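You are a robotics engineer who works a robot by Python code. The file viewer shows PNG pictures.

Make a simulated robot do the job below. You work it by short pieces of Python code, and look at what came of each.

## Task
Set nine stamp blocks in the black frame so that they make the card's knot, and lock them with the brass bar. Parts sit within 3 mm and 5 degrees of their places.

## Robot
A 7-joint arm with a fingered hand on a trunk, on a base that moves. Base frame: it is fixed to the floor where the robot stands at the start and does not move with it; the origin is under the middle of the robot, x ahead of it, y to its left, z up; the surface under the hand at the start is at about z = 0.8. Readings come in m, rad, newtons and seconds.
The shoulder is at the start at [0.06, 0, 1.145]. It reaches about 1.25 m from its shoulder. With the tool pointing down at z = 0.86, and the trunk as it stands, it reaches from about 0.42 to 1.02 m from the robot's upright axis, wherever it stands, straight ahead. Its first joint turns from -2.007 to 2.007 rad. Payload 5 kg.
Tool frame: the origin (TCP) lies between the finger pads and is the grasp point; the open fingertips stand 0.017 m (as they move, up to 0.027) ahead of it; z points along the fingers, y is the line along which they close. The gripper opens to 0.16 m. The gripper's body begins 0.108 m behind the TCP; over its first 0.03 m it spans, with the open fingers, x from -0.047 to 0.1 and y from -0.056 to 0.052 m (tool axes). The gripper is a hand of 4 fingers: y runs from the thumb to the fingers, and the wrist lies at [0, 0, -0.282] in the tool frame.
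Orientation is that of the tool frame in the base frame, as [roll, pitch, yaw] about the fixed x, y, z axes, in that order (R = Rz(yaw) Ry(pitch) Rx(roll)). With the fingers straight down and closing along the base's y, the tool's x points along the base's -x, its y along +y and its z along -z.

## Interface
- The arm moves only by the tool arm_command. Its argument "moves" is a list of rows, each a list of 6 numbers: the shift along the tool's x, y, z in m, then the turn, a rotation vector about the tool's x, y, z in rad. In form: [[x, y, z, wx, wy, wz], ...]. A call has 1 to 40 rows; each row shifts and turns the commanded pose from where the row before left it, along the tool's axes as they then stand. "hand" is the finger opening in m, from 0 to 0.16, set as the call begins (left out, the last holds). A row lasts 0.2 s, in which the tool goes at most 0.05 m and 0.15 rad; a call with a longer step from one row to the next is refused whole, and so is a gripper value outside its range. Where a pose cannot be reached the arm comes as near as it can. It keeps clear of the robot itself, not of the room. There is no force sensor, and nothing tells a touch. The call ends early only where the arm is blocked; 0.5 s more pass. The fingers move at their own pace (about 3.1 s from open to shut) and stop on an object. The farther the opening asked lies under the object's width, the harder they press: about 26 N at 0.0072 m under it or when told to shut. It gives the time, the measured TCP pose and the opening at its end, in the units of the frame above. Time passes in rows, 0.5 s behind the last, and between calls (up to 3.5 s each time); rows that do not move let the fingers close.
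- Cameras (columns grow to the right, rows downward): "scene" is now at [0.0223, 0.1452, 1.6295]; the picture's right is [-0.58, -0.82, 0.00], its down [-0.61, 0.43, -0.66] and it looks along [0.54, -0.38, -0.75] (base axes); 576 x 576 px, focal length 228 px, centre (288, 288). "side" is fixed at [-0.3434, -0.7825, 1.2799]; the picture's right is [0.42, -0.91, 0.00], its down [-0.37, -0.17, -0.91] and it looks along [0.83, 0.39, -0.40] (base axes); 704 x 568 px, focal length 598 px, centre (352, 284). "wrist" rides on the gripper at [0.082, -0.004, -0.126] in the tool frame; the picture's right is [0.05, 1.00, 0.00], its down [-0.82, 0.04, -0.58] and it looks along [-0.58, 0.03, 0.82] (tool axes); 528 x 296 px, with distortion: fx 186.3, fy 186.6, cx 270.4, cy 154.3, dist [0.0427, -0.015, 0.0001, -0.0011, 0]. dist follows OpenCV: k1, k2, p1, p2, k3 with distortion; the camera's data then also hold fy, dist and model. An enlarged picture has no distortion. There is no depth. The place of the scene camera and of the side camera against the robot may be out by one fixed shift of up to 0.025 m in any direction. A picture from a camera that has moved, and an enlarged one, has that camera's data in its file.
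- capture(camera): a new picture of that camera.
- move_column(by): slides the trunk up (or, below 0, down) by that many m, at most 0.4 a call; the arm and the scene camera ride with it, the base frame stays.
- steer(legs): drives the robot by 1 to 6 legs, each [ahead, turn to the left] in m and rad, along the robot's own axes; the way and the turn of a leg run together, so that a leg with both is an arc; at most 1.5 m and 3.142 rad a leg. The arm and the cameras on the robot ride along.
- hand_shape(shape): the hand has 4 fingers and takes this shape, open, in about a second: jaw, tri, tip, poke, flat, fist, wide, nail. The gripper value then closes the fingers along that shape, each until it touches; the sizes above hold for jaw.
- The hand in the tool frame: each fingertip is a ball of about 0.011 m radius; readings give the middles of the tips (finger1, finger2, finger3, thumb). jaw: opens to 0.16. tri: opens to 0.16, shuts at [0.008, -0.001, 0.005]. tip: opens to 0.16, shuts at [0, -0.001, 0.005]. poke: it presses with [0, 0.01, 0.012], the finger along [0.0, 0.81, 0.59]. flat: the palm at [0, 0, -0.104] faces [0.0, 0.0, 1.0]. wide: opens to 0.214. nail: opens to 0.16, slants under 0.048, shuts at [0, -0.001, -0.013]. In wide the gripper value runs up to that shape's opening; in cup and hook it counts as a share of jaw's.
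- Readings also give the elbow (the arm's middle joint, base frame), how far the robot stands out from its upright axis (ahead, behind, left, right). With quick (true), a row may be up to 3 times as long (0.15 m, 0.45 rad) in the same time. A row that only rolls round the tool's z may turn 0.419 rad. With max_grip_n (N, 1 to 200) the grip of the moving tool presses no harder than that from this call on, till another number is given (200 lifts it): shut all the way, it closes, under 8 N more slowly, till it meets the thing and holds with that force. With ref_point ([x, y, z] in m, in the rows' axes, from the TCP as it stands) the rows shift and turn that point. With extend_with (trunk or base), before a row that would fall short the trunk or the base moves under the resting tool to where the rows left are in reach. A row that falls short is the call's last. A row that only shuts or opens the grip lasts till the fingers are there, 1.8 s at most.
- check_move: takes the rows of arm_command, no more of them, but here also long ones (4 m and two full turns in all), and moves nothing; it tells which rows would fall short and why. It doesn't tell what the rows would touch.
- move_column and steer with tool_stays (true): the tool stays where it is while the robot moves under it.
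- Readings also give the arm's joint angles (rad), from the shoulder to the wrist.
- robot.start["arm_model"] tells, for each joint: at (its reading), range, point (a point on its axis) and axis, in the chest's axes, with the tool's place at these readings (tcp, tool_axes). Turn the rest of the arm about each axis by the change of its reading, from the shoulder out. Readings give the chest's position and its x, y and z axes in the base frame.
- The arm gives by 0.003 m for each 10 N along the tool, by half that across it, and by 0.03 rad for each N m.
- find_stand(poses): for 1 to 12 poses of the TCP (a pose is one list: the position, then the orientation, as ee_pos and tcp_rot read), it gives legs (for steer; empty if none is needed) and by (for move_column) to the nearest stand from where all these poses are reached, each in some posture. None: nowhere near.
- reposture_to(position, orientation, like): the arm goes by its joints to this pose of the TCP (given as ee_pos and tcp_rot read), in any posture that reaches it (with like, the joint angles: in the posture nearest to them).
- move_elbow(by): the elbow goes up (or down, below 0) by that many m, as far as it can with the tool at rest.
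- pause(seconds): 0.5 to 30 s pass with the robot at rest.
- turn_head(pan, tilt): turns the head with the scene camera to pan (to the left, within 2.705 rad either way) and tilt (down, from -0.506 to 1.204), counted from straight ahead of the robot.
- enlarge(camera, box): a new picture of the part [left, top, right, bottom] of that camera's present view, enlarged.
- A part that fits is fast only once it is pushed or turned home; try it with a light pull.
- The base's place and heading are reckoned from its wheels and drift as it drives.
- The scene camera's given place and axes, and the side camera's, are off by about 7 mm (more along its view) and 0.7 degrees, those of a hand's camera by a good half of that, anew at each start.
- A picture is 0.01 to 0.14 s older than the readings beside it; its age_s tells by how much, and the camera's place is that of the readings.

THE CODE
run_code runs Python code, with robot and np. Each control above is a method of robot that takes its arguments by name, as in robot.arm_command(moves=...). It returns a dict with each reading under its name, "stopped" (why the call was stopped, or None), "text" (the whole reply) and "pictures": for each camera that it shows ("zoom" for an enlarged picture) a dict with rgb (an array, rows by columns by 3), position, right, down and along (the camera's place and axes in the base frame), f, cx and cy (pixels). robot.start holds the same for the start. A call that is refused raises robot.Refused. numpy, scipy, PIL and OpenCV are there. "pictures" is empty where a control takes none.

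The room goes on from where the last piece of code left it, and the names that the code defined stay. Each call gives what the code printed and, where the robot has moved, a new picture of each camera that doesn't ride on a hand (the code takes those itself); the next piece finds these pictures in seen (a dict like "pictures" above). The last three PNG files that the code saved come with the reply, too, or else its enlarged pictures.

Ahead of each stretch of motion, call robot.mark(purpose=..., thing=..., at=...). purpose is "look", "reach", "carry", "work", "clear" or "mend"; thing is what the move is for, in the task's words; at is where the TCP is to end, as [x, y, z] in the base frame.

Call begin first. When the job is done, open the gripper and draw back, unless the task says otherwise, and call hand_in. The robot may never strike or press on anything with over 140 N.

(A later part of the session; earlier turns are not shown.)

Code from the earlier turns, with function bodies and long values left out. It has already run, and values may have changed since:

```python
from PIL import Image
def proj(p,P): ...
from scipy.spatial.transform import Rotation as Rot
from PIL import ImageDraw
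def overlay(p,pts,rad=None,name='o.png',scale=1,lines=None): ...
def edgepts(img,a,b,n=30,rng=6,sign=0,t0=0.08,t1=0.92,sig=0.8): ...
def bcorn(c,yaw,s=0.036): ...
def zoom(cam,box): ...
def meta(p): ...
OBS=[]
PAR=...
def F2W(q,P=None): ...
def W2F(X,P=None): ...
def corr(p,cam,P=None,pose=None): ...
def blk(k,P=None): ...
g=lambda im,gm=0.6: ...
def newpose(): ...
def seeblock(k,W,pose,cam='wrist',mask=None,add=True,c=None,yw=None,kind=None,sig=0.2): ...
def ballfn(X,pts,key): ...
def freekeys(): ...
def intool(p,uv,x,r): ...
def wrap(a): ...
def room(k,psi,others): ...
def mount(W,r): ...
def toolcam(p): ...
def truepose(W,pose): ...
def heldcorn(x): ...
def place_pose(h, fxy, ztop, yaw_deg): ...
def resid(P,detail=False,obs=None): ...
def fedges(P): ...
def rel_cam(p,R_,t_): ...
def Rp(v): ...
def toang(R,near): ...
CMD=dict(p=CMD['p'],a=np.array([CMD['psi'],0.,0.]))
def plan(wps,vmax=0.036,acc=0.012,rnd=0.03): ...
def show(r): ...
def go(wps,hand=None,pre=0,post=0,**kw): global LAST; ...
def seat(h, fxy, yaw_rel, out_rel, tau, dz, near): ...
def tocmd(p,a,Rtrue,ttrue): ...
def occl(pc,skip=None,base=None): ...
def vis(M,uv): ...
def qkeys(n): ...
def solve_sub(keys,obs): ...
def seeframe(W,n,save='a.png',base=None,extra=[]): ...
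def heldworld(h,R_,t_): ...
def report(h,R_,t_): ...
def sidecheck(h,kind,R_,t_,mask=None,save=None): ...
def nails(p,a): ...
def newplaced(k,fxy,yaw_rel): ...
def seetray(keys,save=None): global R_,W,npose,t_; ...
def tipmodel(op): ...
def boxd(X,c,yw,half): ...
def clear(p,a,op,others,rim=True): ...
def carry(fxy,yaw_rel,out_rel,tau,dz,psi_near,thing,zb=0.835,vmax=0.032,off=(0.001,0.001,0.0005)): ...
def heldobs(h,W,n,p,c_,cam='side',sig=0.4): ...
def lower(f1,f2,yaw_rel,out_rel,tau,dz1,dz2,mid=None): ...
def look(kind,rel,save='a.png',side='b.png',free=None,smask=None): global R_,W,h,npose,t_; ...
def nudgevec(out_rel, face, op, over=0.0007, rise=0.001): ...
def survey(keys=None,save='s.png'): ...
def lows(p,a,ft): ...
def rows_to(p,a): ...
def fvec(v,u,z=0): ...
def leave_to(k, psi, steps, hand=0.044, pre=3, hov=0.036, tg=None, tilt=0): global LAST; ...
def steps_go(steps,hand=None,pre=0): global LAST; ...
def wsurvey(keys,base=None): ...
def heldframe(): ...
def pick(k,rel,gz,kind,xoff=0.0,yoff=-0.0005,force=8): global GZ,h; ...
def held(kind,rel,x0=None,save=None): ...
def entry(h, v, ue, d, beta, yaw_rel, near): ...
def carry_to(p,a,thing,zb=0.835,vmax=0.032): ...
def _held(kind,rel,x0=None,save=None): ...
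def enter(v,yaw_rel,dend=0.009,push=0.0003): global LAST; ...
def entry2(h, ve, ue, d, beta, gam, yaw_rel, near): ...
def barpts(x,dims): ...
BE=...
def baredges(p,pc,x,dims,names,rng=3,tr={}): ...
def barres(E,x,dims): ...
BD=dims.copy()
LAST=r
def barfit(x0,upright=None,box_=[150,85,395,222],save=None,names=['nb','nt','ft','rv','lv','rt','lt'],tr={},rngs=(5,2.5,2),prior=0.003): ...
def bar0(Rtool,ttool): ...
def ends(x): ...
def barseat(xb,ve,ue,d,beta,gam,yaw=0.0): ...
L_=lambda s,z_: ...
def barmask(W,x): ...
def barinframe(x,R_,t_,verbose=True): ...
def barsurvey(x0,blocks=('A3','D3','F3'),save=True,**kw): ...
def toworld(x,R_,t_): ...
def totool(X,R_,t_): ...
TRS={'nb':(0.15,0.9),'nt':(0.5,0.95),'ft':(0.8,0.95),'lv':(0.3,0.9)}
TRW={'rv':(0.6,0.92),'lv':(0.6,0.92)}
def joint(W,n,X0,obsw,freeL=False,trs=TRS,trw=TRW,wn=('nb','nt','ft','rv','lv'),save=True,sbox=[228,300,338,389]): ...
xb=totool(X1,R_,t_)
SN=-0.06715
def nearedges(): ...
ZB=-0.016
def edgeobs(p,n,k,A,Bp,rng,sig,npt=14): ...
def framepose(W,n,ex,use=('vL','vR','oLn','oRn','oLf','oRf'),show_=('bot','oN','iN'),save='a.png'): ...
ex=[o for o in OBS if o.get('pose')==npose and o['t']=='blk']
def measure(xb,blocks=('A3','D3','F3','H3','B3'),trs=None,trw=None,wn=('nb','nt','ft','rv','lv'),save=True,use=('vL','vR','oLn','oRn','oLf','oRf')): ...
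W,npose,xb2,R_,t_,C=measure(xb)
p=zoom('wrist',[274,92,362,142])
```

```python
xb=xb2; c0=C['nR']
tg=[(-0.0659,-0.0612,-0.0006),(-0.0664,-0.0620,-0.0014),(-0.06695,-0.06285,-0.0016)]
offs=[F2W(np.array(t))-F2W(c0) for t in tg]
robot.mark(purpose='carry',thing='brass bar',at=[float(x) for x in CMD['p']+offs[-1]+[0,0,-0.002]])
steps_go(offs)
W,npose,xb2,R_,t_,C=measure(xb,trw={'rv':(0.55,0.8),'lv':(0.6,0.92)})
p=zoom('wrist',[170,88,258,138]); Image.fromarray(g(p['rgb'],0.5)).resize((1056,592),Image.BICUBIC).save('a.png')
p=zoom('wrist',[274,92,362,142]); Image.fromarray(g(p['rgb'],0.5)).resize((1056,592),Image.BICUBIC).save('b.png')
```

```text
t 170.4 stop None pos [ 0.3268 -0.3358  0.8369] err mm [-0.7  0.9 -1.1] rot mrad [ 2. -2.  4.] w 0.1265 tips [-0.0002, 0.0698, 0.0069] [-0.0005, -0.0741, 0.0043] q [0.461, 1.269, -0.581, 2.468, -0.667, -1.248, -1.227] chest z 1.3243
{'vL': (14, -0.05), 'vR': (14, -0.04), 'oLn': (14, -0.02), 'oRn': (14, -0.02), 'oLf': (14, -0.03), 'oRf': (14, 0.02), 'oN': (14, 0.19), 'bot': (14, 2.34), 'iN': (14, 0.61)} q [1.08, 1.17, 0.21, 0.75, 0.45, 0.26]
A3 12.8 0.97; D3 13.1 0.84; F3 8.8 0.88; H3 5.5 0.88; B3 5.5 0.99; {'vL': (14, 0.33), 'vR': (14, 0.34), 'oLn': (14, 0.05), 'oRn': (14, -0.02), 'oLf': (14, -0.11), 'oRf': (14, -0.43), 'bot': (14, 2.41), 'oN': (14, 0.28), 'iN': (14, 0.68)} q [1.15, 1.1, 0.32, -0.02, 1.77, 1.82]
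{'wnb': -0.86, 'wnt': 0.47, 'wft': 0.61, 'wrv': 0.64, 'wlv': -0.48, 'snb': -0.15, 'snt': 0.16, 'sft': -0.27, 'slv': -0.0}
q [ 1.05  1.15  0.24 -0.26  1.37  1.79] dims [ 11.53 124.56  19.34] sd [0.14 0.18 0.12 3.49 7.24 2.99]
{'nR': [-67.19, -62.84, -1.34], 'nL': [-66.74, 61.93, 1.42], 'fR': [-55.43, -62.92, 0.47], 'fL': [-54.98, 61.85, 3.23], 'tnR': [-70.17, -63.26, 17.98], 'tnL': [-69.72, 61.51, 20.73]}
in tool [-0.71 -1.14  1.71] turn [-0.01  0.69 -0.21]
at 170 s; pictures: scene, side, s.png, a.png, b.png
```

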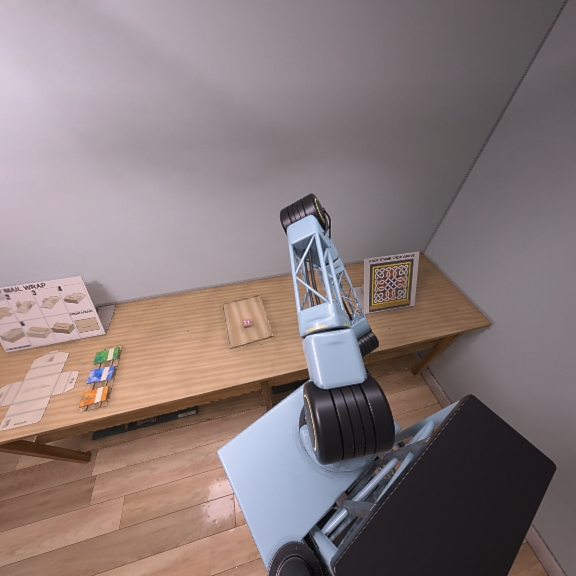

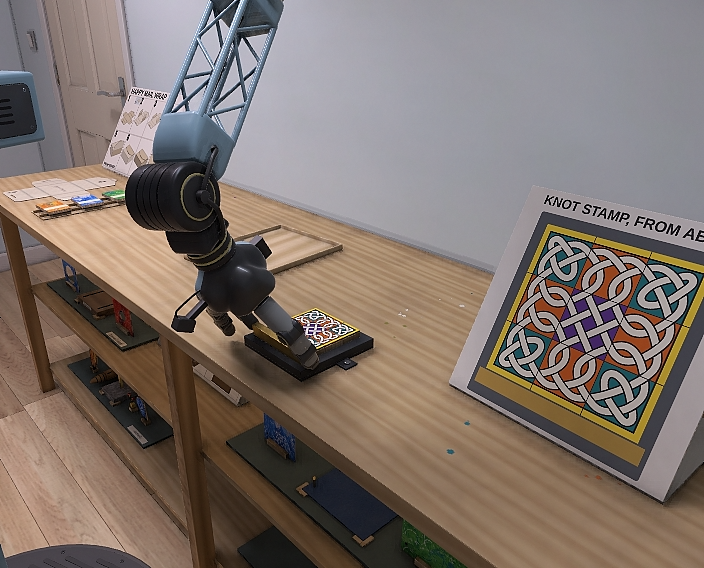

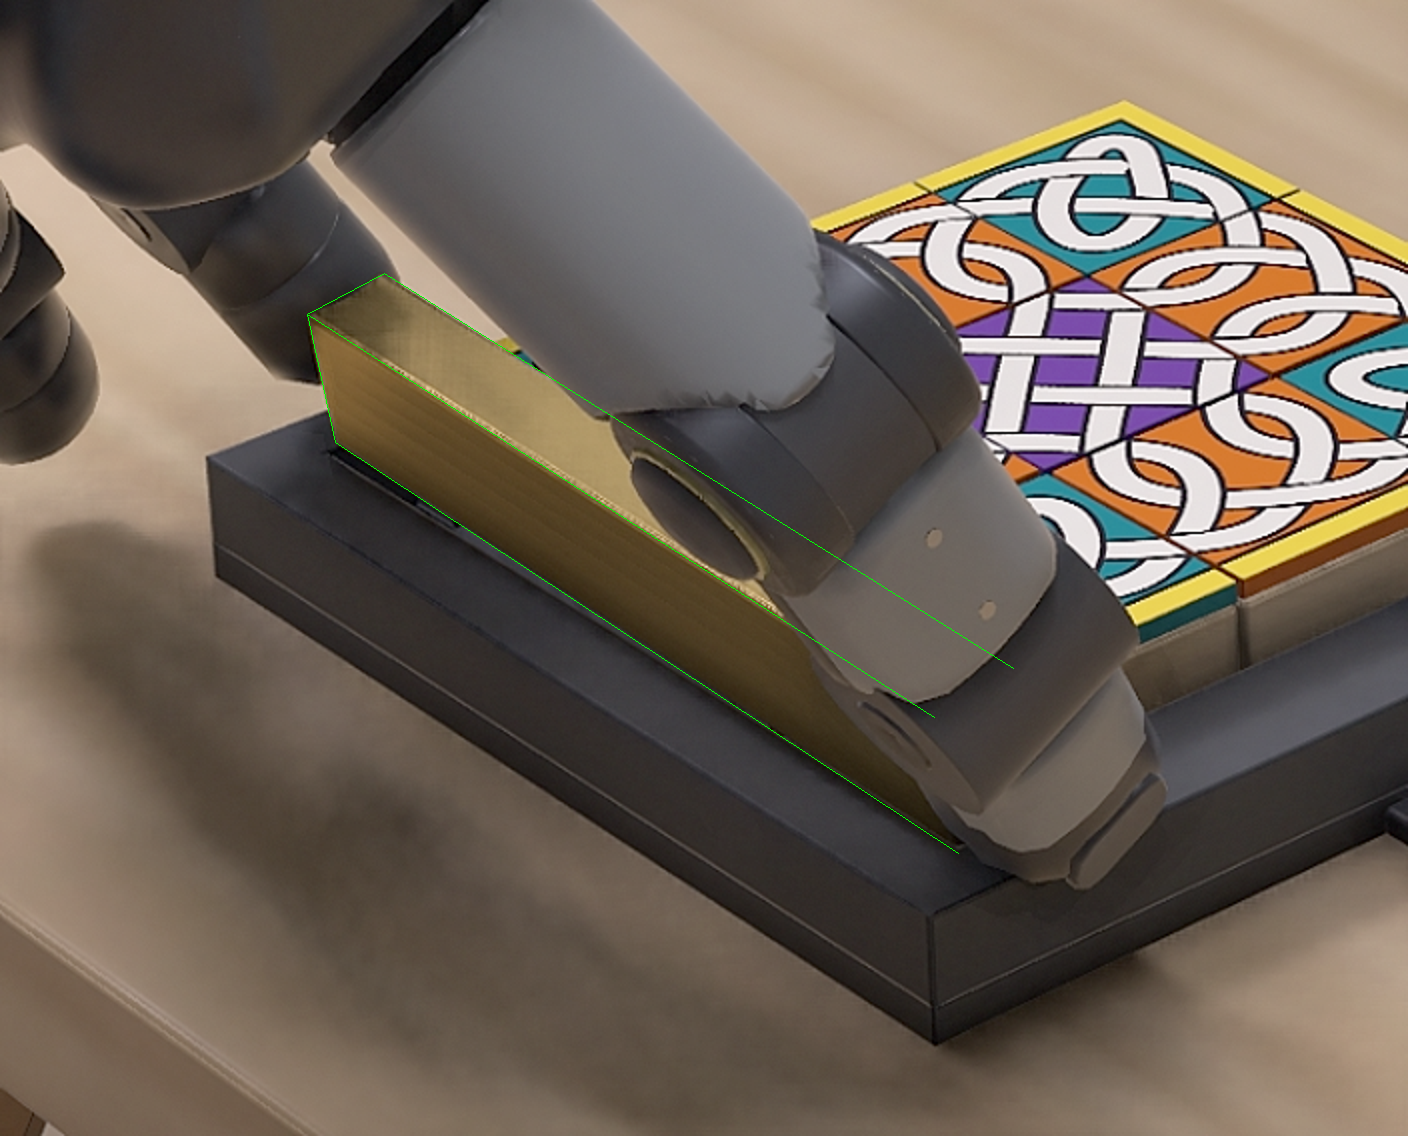

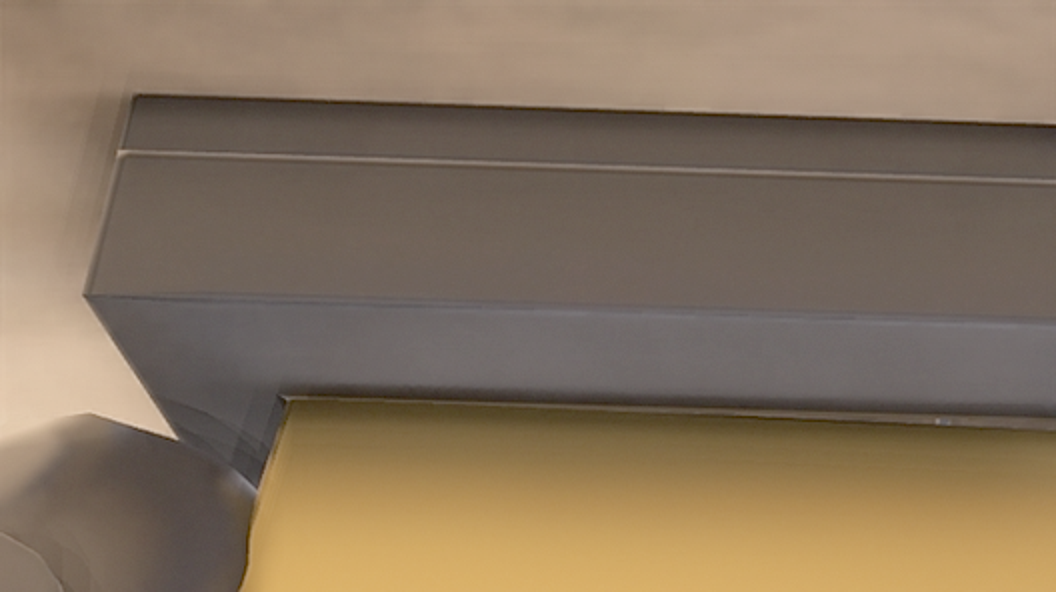

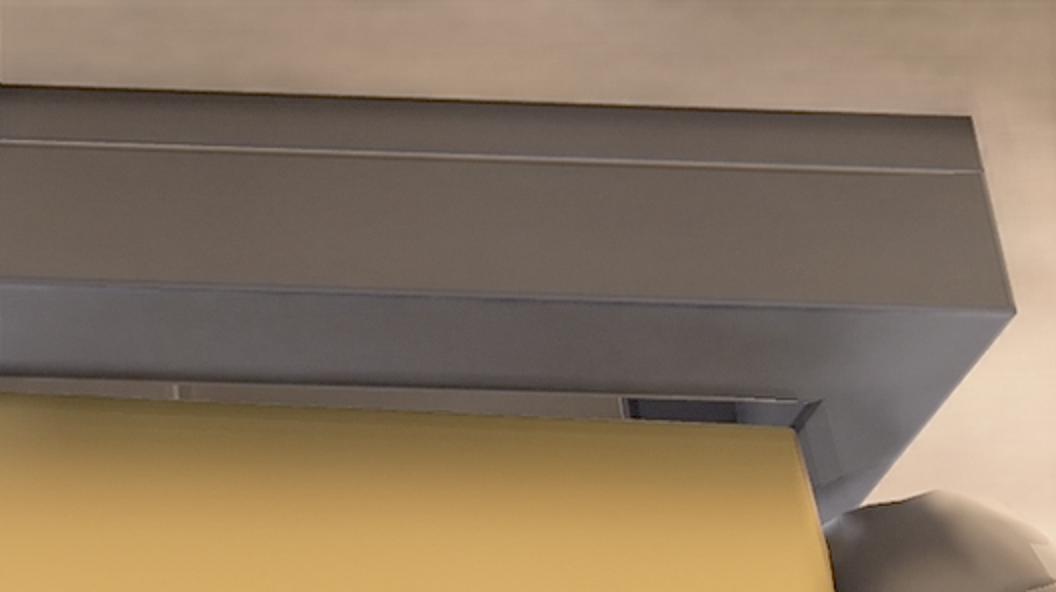

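```python
barinframe(xb,R_,t_)
W,npose,xb2,R_,t_,C=measure(xb,trw={'rv':(0.55,0.8),'lv':(0.6,0.92),'nb':(0.5,0.94)},trs={**TRS,'nb':(0.55,0.9)},save=False)
print(LAST['text'])
p=zoom('side',[240,325,357,390]); Image.fromarray(g(p['rgb'],0.5)).resize((1408,782),Image.BICUBIC).save('s.png')
```

```text
{'nR': [-66.82, -63.13, -1.31], 'nL': [-66.83, 61.64, 1.39], 'fR': [-55.08, -63.17, 0.64], 'fL': [-55.09, 61.6, 3.34], 'tnR': [-70.02, -63.55, 17.97], 'tnL': [-70.04, 61.22, 20.67]}
{'vL': (14, -0.05), 'vR': (14, 0.0), 'oLn': (14, -0.03), 'oRn': (14, 0.06), 'oLf': (14, -0.03), 'oRf': (14, 0.01), 'oN': (14, 0.22), 'bot': (14, 2.31), 'iN': (14, 0.56)} q [1.11, 1.17, 0.25, 0.56, 0.69, 0.38]
A3 12.8 0.92; D3 13.1 0.78; F3 8.8 0.83; H3 5.5 0.84; B3 5.5 0.93; {'vL': (14, 0.34), 'vR': (14, 0.31), 'oLn': (14, 0.05), 'oRn': (14, -0.02), 'oLf': (14, -0.11), 'oRf': (14, -0.42), 'bot': (14, 2.41), 'oN': (14, 0.42), 'iN': (14, 0.66)} q [1.15, 1.1, 0.32, -0.03, 1.77, 1.81]
{'wnb': 1.24, 'wnt': 0.17, 'wft': -0.13, 'wrv': 0.2, 'wlv': -0.06, 'snb': -0.27, 'snt': 0.02, 'sft': -0.12, 'slv': -0.05}
q [ 1.08  1.13  0.25 -0.23  1.46  1.83] dims [ 11.53 124.56  19.33] sd [0.13 0.18 0.1  3.13 6.2  3.18]
{'nR': [-66.56, -63.07, -1.16], 'nL': [-66.82, 61.7, 1.47], 'fR': [-54.82, -63.09, 0.8], 'fL': [-55.08, 61.69, 3.42], 'tnR': [-69.77, -63.48, 18.12], 'tnL': [-70.03, 61.29, 20.75]}
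in tool [-0.79 -1.32  1.58] turn [-0.02 -0.02  0.11]
clock: 170.4
ee_pos: [0.3268, -0.3358, 0.8369]
tcp_rot: [3.109, 0.522, 2.736]
grip_width: 0.1265
shape: tip
fingertips: [[0.0296, 0.0956, 0.0043], [-0.0002, 0.0698, 0.0069], [-0.0304, 0.0977, 0.0045], [-0.0005, -0.0741, 0.0043]]
joint angles: [0.461, 1.269, -0.581, 2.468, -0.667, -1.248, -1.227]
elbow: [0.4856, -0.2381, 1.4382]
joints allow a turn about the tool's z of: [4.538, -2.443]
trunk travel left (down, up): [-0.68, 0.31]
robot x, y, heading: [-0.0001, 0.0005, 0.003]
stands out: [0.583, 0.31, 0.35, 0.427]
chest position: [-0.0, 0.0, 1.3243]
chest axes: [[1.0, 0.0, -0.0001], [0.0, 1.0, 0.0], [0.0001, 0.0, 1.0]]
head pan, tilt: [-0.614, 0.845]
at 170 s; pictures: s.png
```

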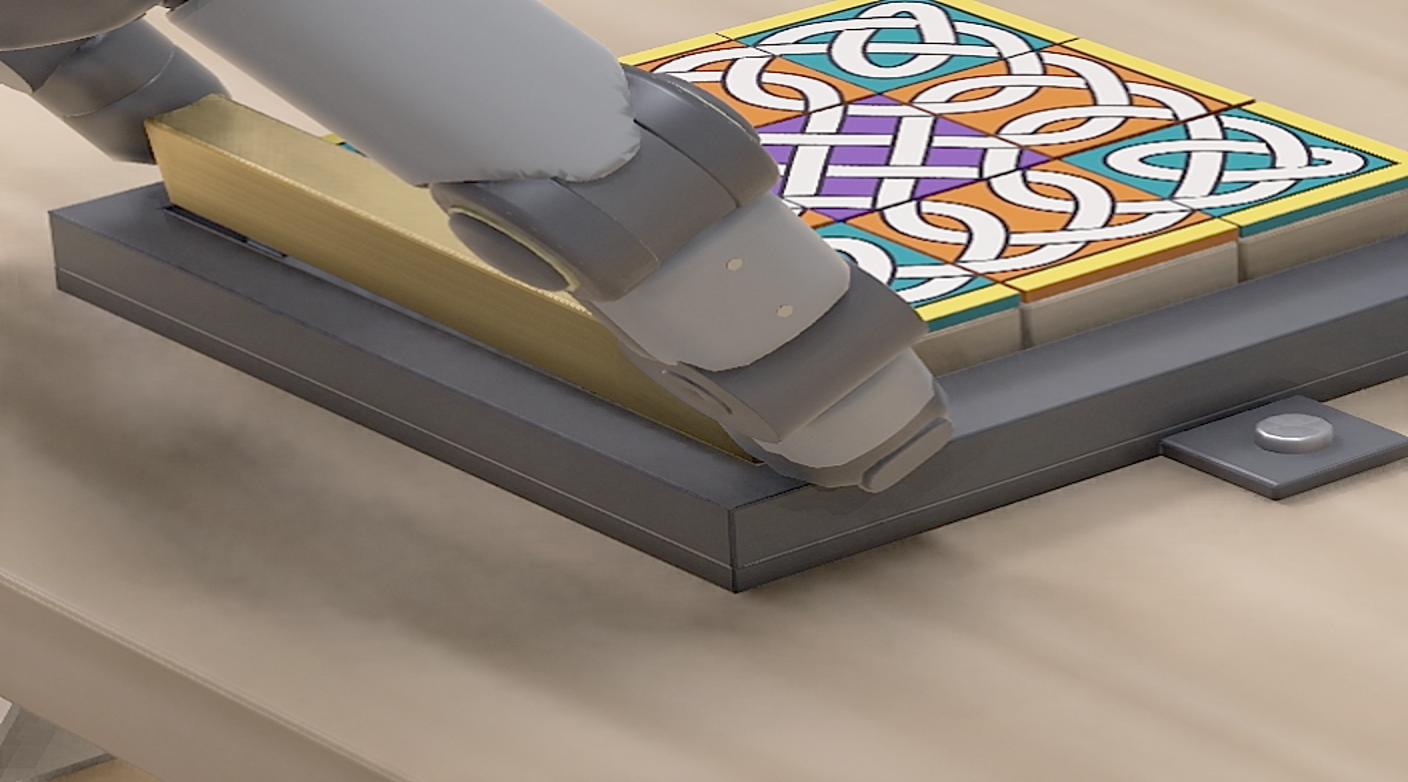

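```python
xb=(xb+xb2)/2; barinframe(xb,R_,t_)
pa=[tocmd(*barseat(xb,ve,ue,d,be,9.3),R_,t_) for ve,ue,d,be in((-0.06675,-0.0629,0.0020,0.85),(-0.06665,-0.0628,0.0027,0.4),(-0.06655,-0.0627,0.0032,0.05))]
for p,a in pa: print((W2F(p)-W2F(CMD['p']))*1000,a-CMD['a'])
rows=[rows_to(p,a) for p,a in pa]
LAST=robot.arm_command(moves=rows); show(LAST)
WN=('nt','ft','rv','lv'); TRW2={'rv':(0.5,0.72),'lv':(0.55,0.75)}; TRS2={'nt':(0.5,0.95),'ft':(0.8,0.95),'lv':(0.2,0.75)}
W,npose,xb2,R_,t_,C=measure(xb,trw=TRW2,trs=TRS2,wn=WN); barinframe(xb,R_,t_)
p=zoom('wrist',[170,92,258,142]); Image.fromarray(g(p['rgb'],0.5)).resize((1056,592),Image.BICUBIC).save('a.png')
p=zoom('wrist',[274,96,362,146]); Image.fromarray(g(p['rgb'],0.5)).resize((1056,592),Image.BICUBIC).save('b.png')
```

```text
{'nR': [-66.67, -63.1, -1.24], 'nL': [-66.81, 61.67, 1.43], 'fR': [-54.94, -63.13, 0.72], 'fL': [-55.07, 61.64, 3.38], 'tnR': [-69.88, -63.52, 18.04], 'tnL': [-70.02, 61.26, 20.71]}
[-0.02543202  0.34839269 -1.18511517] [0.22527195 0.14728286 0.43639551]
[ 0.11501897  0.61954921 -2.3818256 ] [0.44486914 0.14479319 0.95203236]
[ 0.24653001  0.84996482 -3.26907081] [0.61568205 0.14397817 1.35309476]
t 171.2 stop None pos [ 0.3278 -0.3373  0.8348] err mm [-0.3 -1.3  0. ] rot mrad [-0.  1.  1.] w 0.1265 tips [-0.0002, 0.0698, 0.0069] [-0.0005, -0.0741, 0.0043] q [0.443, 1.276, -0.576, 2.471, -0.634, -1.241, -1.237] chest z 1.3242
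{'vL': (14, -0.01), 'vR': (14, 0.08), 'oLn': (14, 0.0), 'oRn': (14, 0.03), 'oLf': (14, -0.06), 'oRf': (14, 0.04), 'oN': (14, 0.06), 'bot': (14, 2.4), 'iN': (14, 0.74)} q [0.43, -0.06, 0.42, 0.67, 1.76, -0.25]
A3 13.0 0.92; D3 13.1 0.64; F3 8.9 0.87; H3 5.5 0.76; B3 5.7 0.95; {'vL': (14, 0.3), 'vR': (14, 0.38), 'oLn': (14, 0.08), 'oRn': (14, -0.02), 'oLf': (14, -0.06), 'oRf': (14, -0.39), 'bot': (14, 2.43), 'oN': (14, 0.19), 'iN': (14, 0.99)} q [0.52, -0.14, 0.56, 0.43, 3.2, 0.97]
{'wnt': -0.37, 'wft': 0.67, 'wrv': 0.09, 'wlv': -0.01, 'snt': -0.02, 'sft': -0.21, 'slv': -0.01}
q [ 0.5  -0.14  0.54  0.37  3.09  0.99] dims [ 11.53 124.56  19.33] sd [ 0.15  0.17  0.13  3.47 11.34  3.02]
{'nR': [-64.58, -62.9, -3.16], 'nL': [-66.39, 61.88, -2.84], 'fR': [-52.92, -62.74, -0.79], 'fL': [-54.73, 62.04, -0.47], 'tnR': [-68.48, -63.01, 16.0], 'tnL': [-70.29, 61.78, 16.31]}
in tool [-0.88 -1.82  1.53] turn [ 0.25 -2.35  0.7 ]
{'nR': [-66.31, -62.48, -3.08], 'nL': [-66.53, 62.32, -3.02], 'fR': [-54.56, -62.46, -1.19], 'fL': [-54.78, 62.34, -1.13], 'tnR': [-69.42, -62.49, 16.22], 'tnL': [-69.65, 62.31, 16.28]}
at 171 s; pictures: scene, side, s.png, a.png, b.png
```

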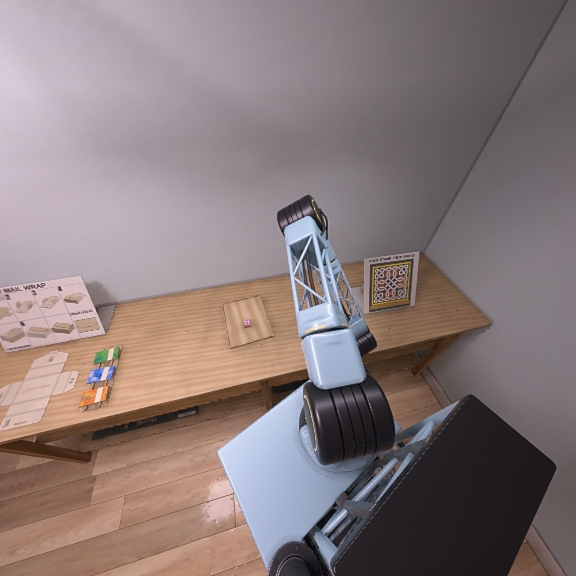

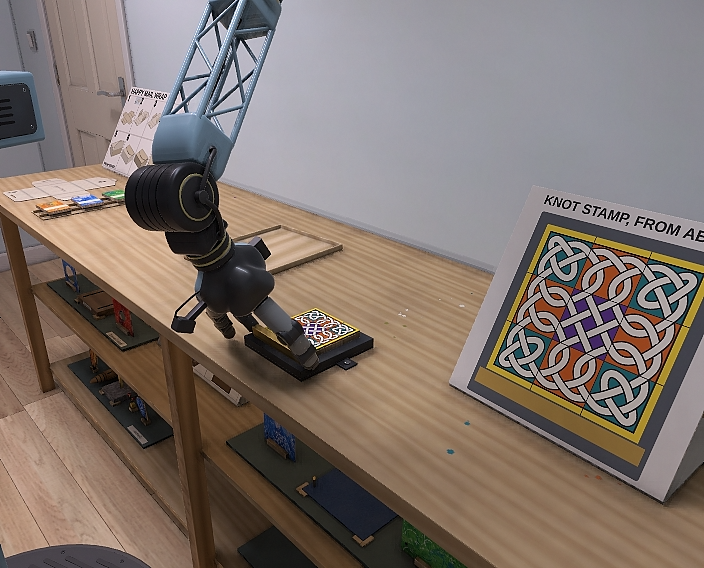

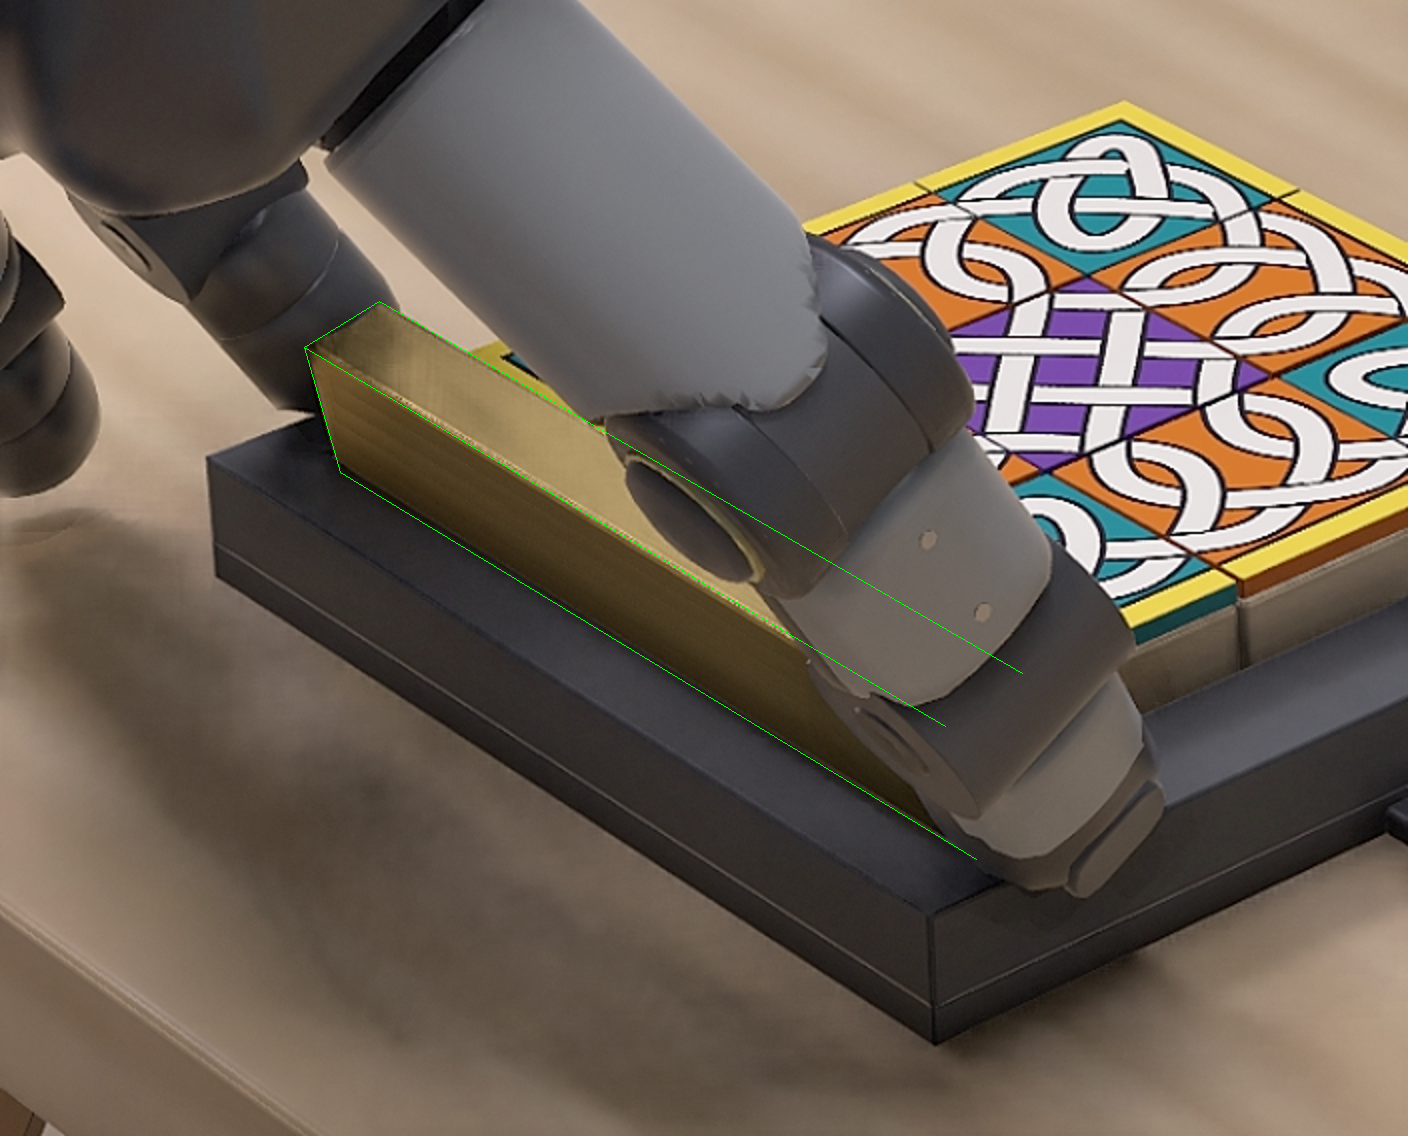

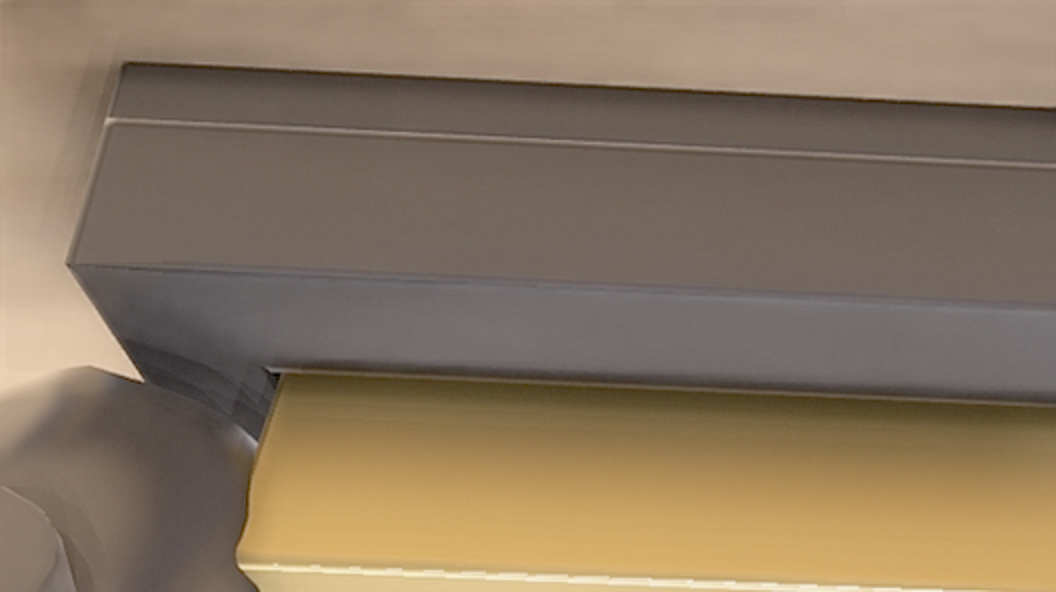

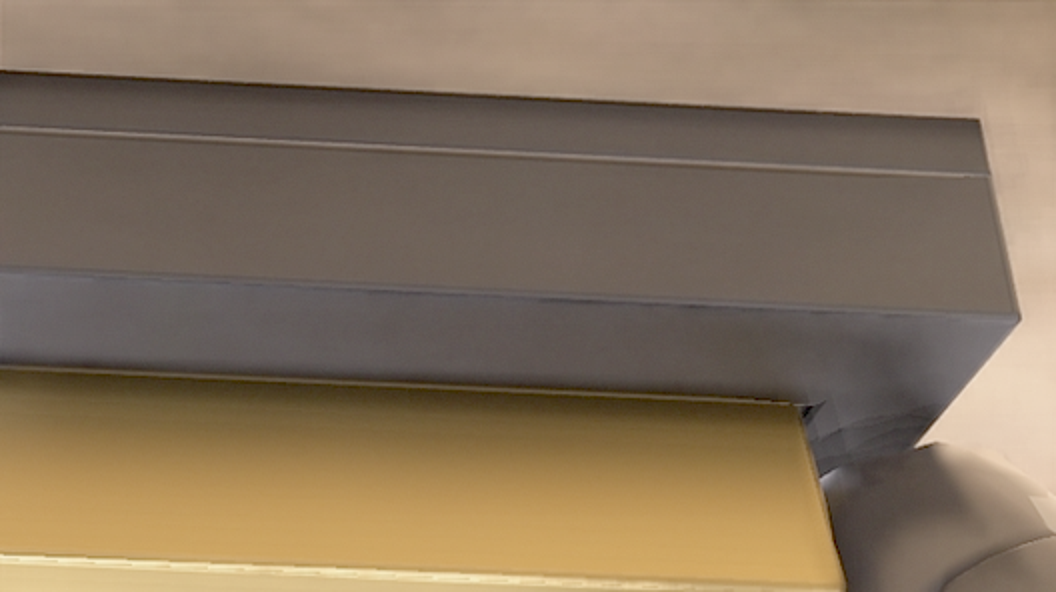

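```python
X=toworld(xb,R_,t_); B=barpts(X,BD)
ps=zoom('side',[228,300,338,389]); pcs=corr(ps,'side')
pw=zoom('wrist',[180,100,360,201]); pcw=corr(pw,'wrist',pose=npose)
Es=baredges(ps,pcs,X,BD,list(TRS2),4,TRS2); Ew=baredges(pw,pcw,X,BD,WN,3,TRW2)
for (_,k,_),q in zip(Es+Ew,barres(Es+Ew,X,BD)): print(k,q.round(1))
overlay({**pcw,'rgb':g(pw['rgb'],0.75)},[],name='a.png',scale=2,lines=[[B(*BE[k][0]),B(*BE[k][1])] for k in ['nt','ft','rv','lv']])
im=Image.fromarray(g(ps['rgb'],0.5)).crop((110,130,290,290)).resize((1080,960),Image.BICUBIC); d=ImageDraw.Draw(im)
for k in ['nt','ft','lv','lt']:
    for u in (proj(pcs,np.linspace(B(*BE[k][0]),B(*BE[k][1]),60 if k in('nt','ft') else 10))-[110,130])*6: d.ellipse([u[0]-2,u[1]-2,u[0]+2,u[1]+2],fill=(0,255,0))
im.save('s.png')
```

```text
nt [-0.5 -0.5 -0.6 -0.6 -0.8 -0.5 -0.8 -0.7 -0.5 -0.6 -0.7 -0.4 -0.1 -0.
  0.   0.1  2.7  2.7  2.2  2.6]
ft [-0.  -0.1 -0.1 -0.1 -0.2 -0.2 -0.1 -0.1 -0.1 -0.3 -0.4 -0.4 -0.4 -0.4
 -0.4 -0.4 -0.3 -0.3 -0.3 -0.2]
lv [-0.   0.1  0.1  0.  -0.  -0.1 -0.2 -0.4]
nt [ 0.4  0.1 -0.1 -0.3 -0.3 -0.4 -0.5 -0.5 -0.3 -0.3 -0.4 -0.5 -0.6 -0.5
 -0.6 -0.8 -0.7 -0.7 -0.6 -0.6]
ft [-0.1 -0.3  0.3  2.4  1.6  2.4 -0.1  1.4  2.2 -0.1  2.5  2.4 -0.2  1.7
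  2.2 -0.2 -0.2 -0.   2.2 -0.2]
rv [0.9 0.9 0.8 0.6 0.7 0.9 1.  1.1]
lv [-1.3 -1.2 -1.3 -1.2 -1.3 -1.3 -1.5 -1.4]
at 171 s; pictures: a.png, s.png
```

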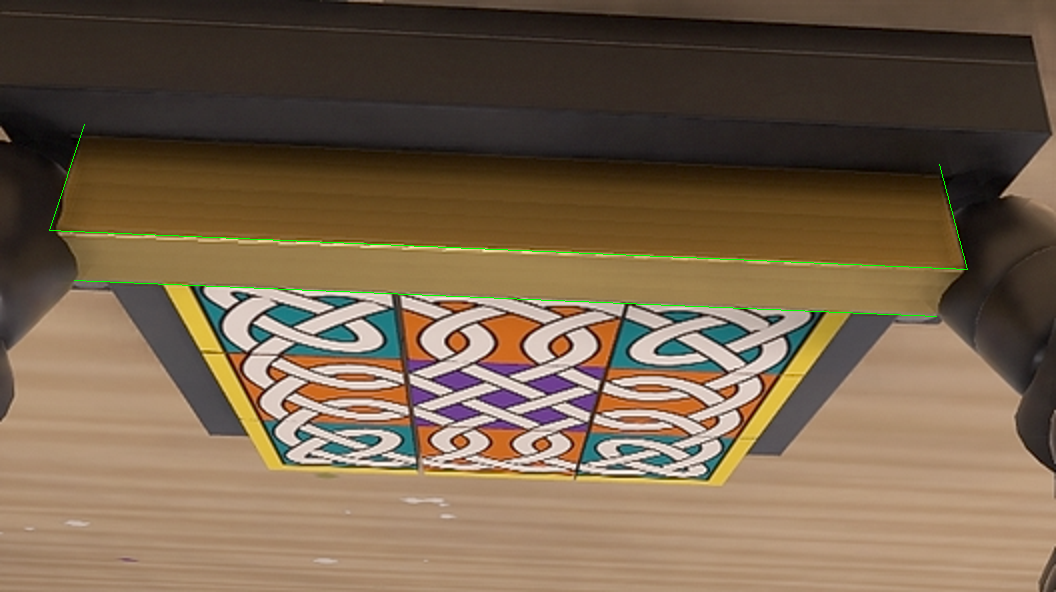

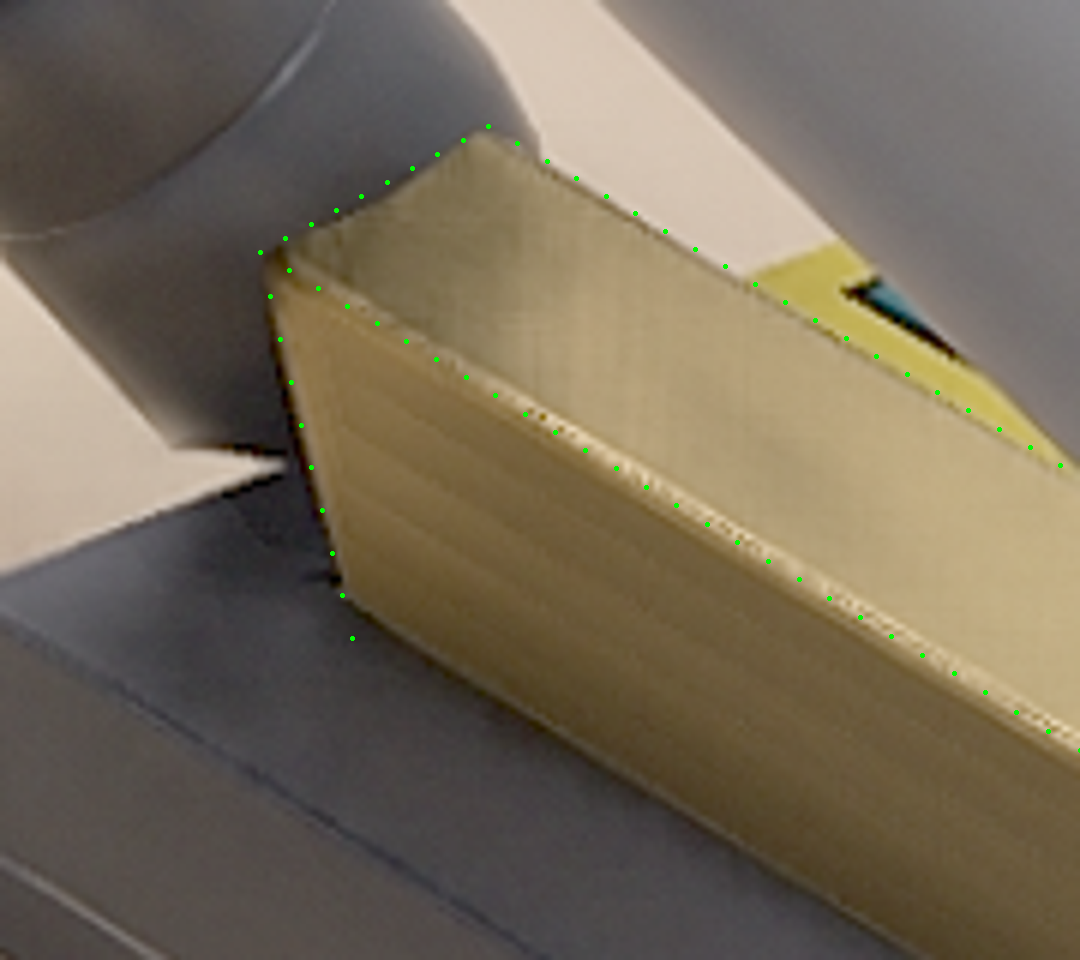

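```python
pa=[tocmd(*barseat(xb,ve,-0.0625,d,0.03,ga),R_,t_) for ve,d,ga in((-0.0665,0.0032,7.6),(-0.06658,0.0032,5.5),(-0.06666,0.0031,3.3),(-0.06672,0.0030,1.8))]
for p,a in pa: print((W2F(p)-W2F(CMD['p']))*1000,a-CMD['a'])
rows=[rows_to(p,a) for p,a in pa]
LAST=robot.arm_command(moves=rows); show(LAST)
TRW2={'rv':(0.5,0.72),'lv':(0.55,0.75)}
W,npose,xb2,R_,t_,C=measure(xb,trw=TRW2,trs=TRS2,wn=('nt','rv','lv'),save=False); barinframe(xb,R_,t_)
X=toworld(xb,R_,t_); B=barpts(X,BD)
ps=zoom('side',[228,300,338,389]); pcs=corr(ps,'side')
pw=zoom('wrist',[172,100,362,207]); pcw=corr(pw,'wrist',pose=npose)
overlay({**pcw,'rgb':g(pw['rgb'],0.6)},[],name='a.png',scale=2,lines=[[B(*BE[k][0]),B(*BE[k][1])] for k in ['nt','ft','rv','lv']])
overlay({**pcs,'rgb':g(ps['rgb'],0.6)},[],name='s.png',scale=2,lines=[[B(*BE[k][0]),B(*BE[k][1])] for k in ['nt','ft','lv','lt']])
```

```text
[ 0.50185772 -0.02424736 -0.16013665] [-9.66365687e-02  1.56732172e+00 -8.42315552e-04]
[ 1.19985175 -0.02421748 -0.24472754] [-9.14654217e-02  3.66731665e+00  1.52389158e-03]
[ 1.93099008 -0.02418088 -0.26385243] [-8.62460708e-02  5.86731153e+00  3.73003885e-03]
[ 2.42114662 -0.02415282 -0.26288424] [-8.27904066e-02  7.36730814e+00  5.08485446e-03]
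t 172.4 stop None pos [ 0.3291 -0.3376  0.8342] err mm [-1.2 -0.6 -0.3] rot mrad [ 2. -2. -1.] w 0.1266 tips [-0.0002, 0.0698, 0.0069] [-0.0005, -0.0741, 0.0043] q [0.394, 1.216, -0.599, 2.443, -0.719, -1.047, -1.136] chest z 1.3243
{'vL': (14, -0.1), 'vR': (14, 0.14), 'oLn': (14, -0.15), 'oRn': (14, 0.12), 'oLf': (14, -0.04), 'oRf': (14, -0.0), 'oN': (14, 0.41), 'bot': (14, 2.14), 'iN': (14, 0.37)} q [0.23, 1.1, -0.25, 1.3, 1.63, -0.46]
A3 9.9 1.02; D3 9.0 0.82; F3 7.4 0.87; H3 4.3 0.94; B3 4.1 1.08; {'vL': (14, 0.31), 'vR': (14, 0.55), 'oLn': (14, -0.03), 'oRn': (14, 0.02), 'oLf': (14, -0.18), 'oRf': (14, -0.35), 'bot': (14, 2.23), 'oN': (14, 0.45), 'iN': (14, 0.29)} q [0.3, 1.19, -0.26, -0.14, 2.49, 0.8]
{'wnt': -0.03, 'wrv': 0.05, 'wlv': -0.01, 'snt': -0.43, 'sft': -0.05, 'slv': 0.06}
q [ 0.29  1.2  -0.26 -0.16  2.46  0.8 ] dims [ 11.53 124.56  19.33] sd [ 0.15  0.2   0.22  4.87 12.74  3.43]
{'nR': [-65.52, -63.11, -3.69], 'nL': [-67.21, 61.67, -2.78], 'fR': [-53.65, -62.96, -2.87], 'fL': [-55.34, 61.83, -1.96], 'tnR': [-66.86, -63.27, 15.82], 'tnL': [-68.56, 61.51, 16.72]}
in tool [-0.92 -1.71  2.22] turn [ 0.52 -2.06  0.57]
{'nR': [-67.3, -62.91, -2.49], 'nL': [-67.69, 61.89, -2.64], 'fR': [-55.41, -62.87, -2.09], 'fL': [-55.8, 61.93, -2.24], 'tnR': [-67.95, -62.89, 17.05], 'tnL': [-68.34, 61.91, 16.9]}
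at 172 s; pictures: scene, side, a.png, s.png
```

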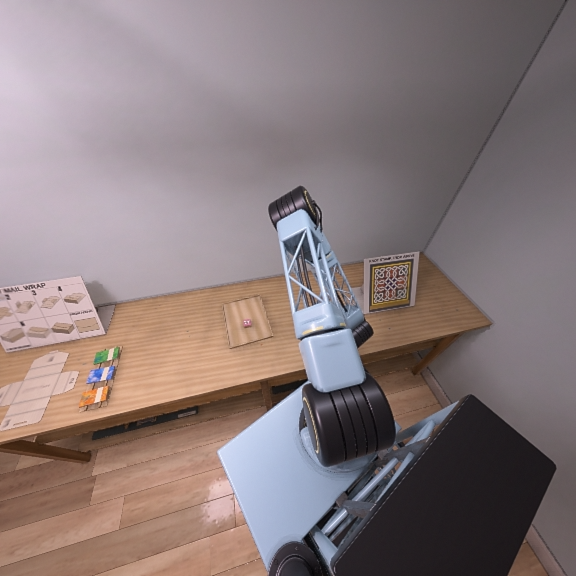

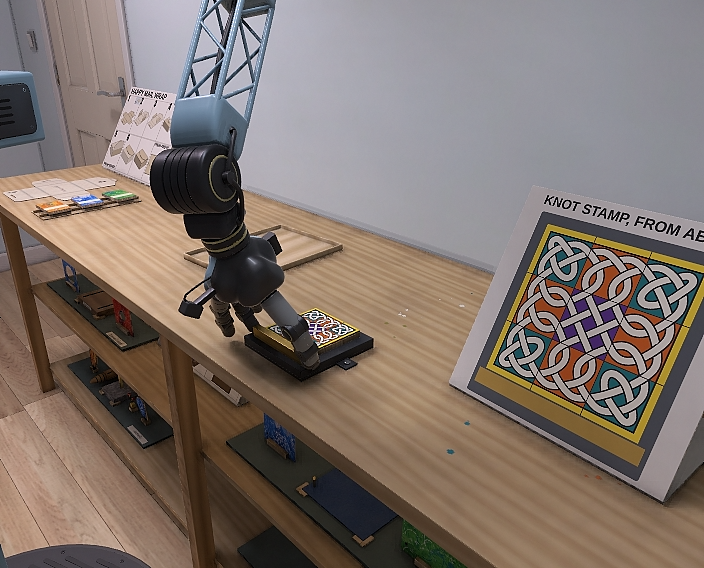

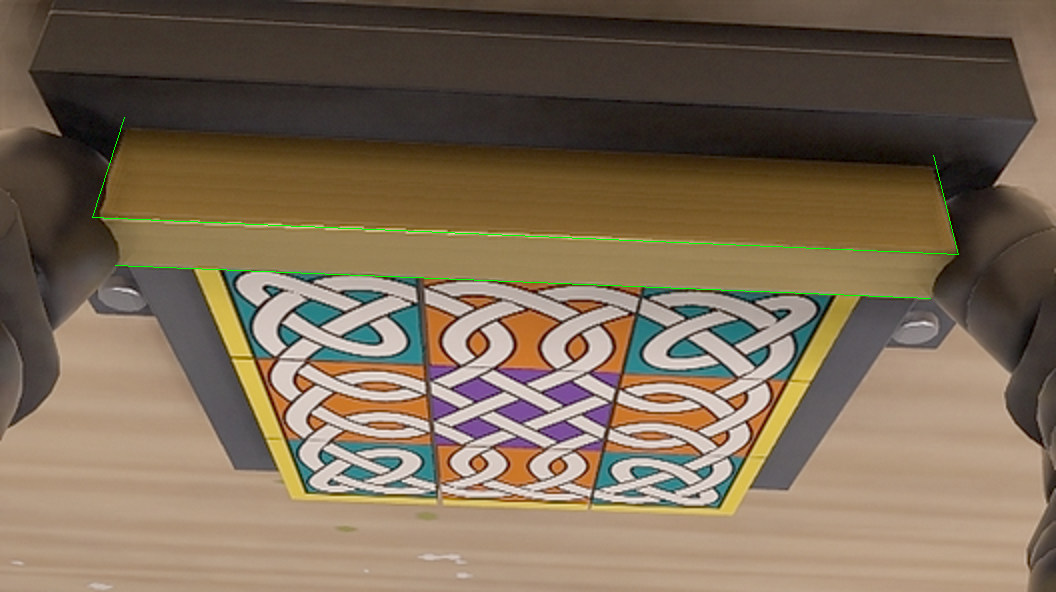

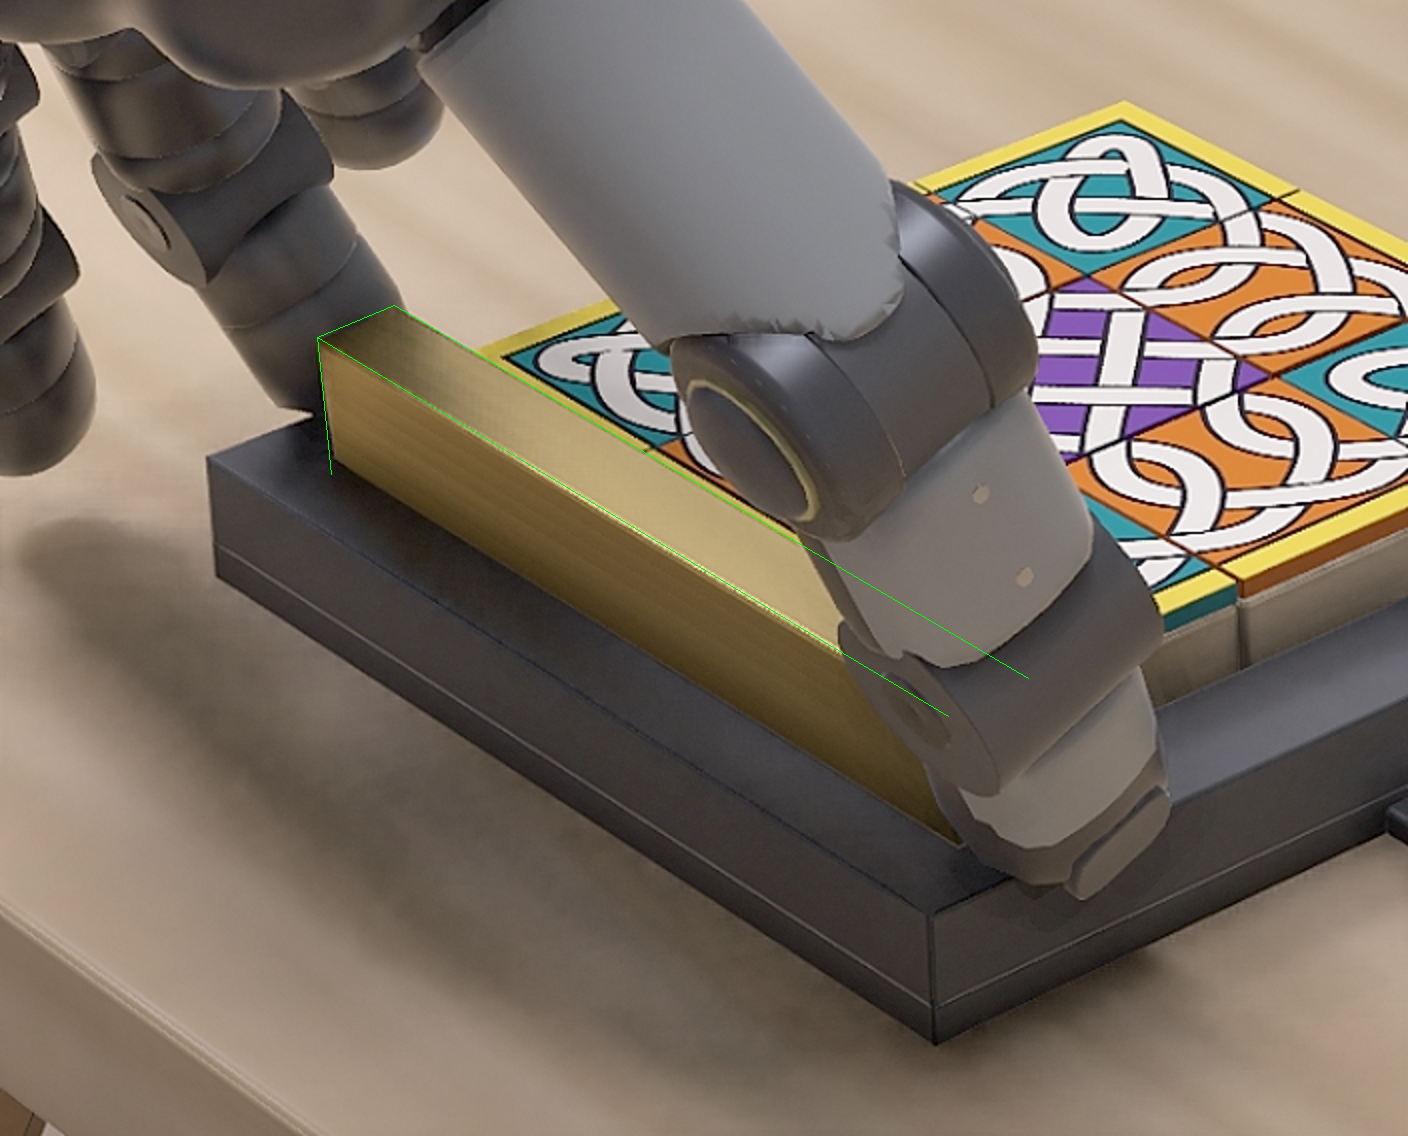

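```python
off=F2W(np.array([0.0007,0.0002,-0.0003]))-F2W(np.zeros(3))
robot.mark(purpose='clear',thing='brass bar',at=[float(x) for x in CMD['p']+off])
steps_go([off,off],hand=0.139)
W=robot.capture(camera='wrist')['pictures']['wrist']
p=zoom('wrist',[165,95,370,210]); Image.fromarray(g(p['rgb'],0.6)).resize((1056,592),Image.BICUBIC).save('a.png')
p=zoom('side',[228,300,338,389]); Image.fromarray(g(p['rgb'],0.6)).resize((1408,1136),Image.BICUBIC).save('s.png')
```

```text
t 174.1 stop None pos [ 0.3293 -0.3376  0.834 ] err mm [-1.7 -0.5 -0.2] rot mrad [ 2. -2. -1.] w 0.1406 tips [0.0002, 0.0807, 0.0082] [-0.0008, -0.0821, 0.0039] q [0.393, 1.216, -0.599, 2.442, -0.717, -1.045, -1.136] chest z 1.3243
at 174 s; pictures: scene, side, a.png, s.png
```

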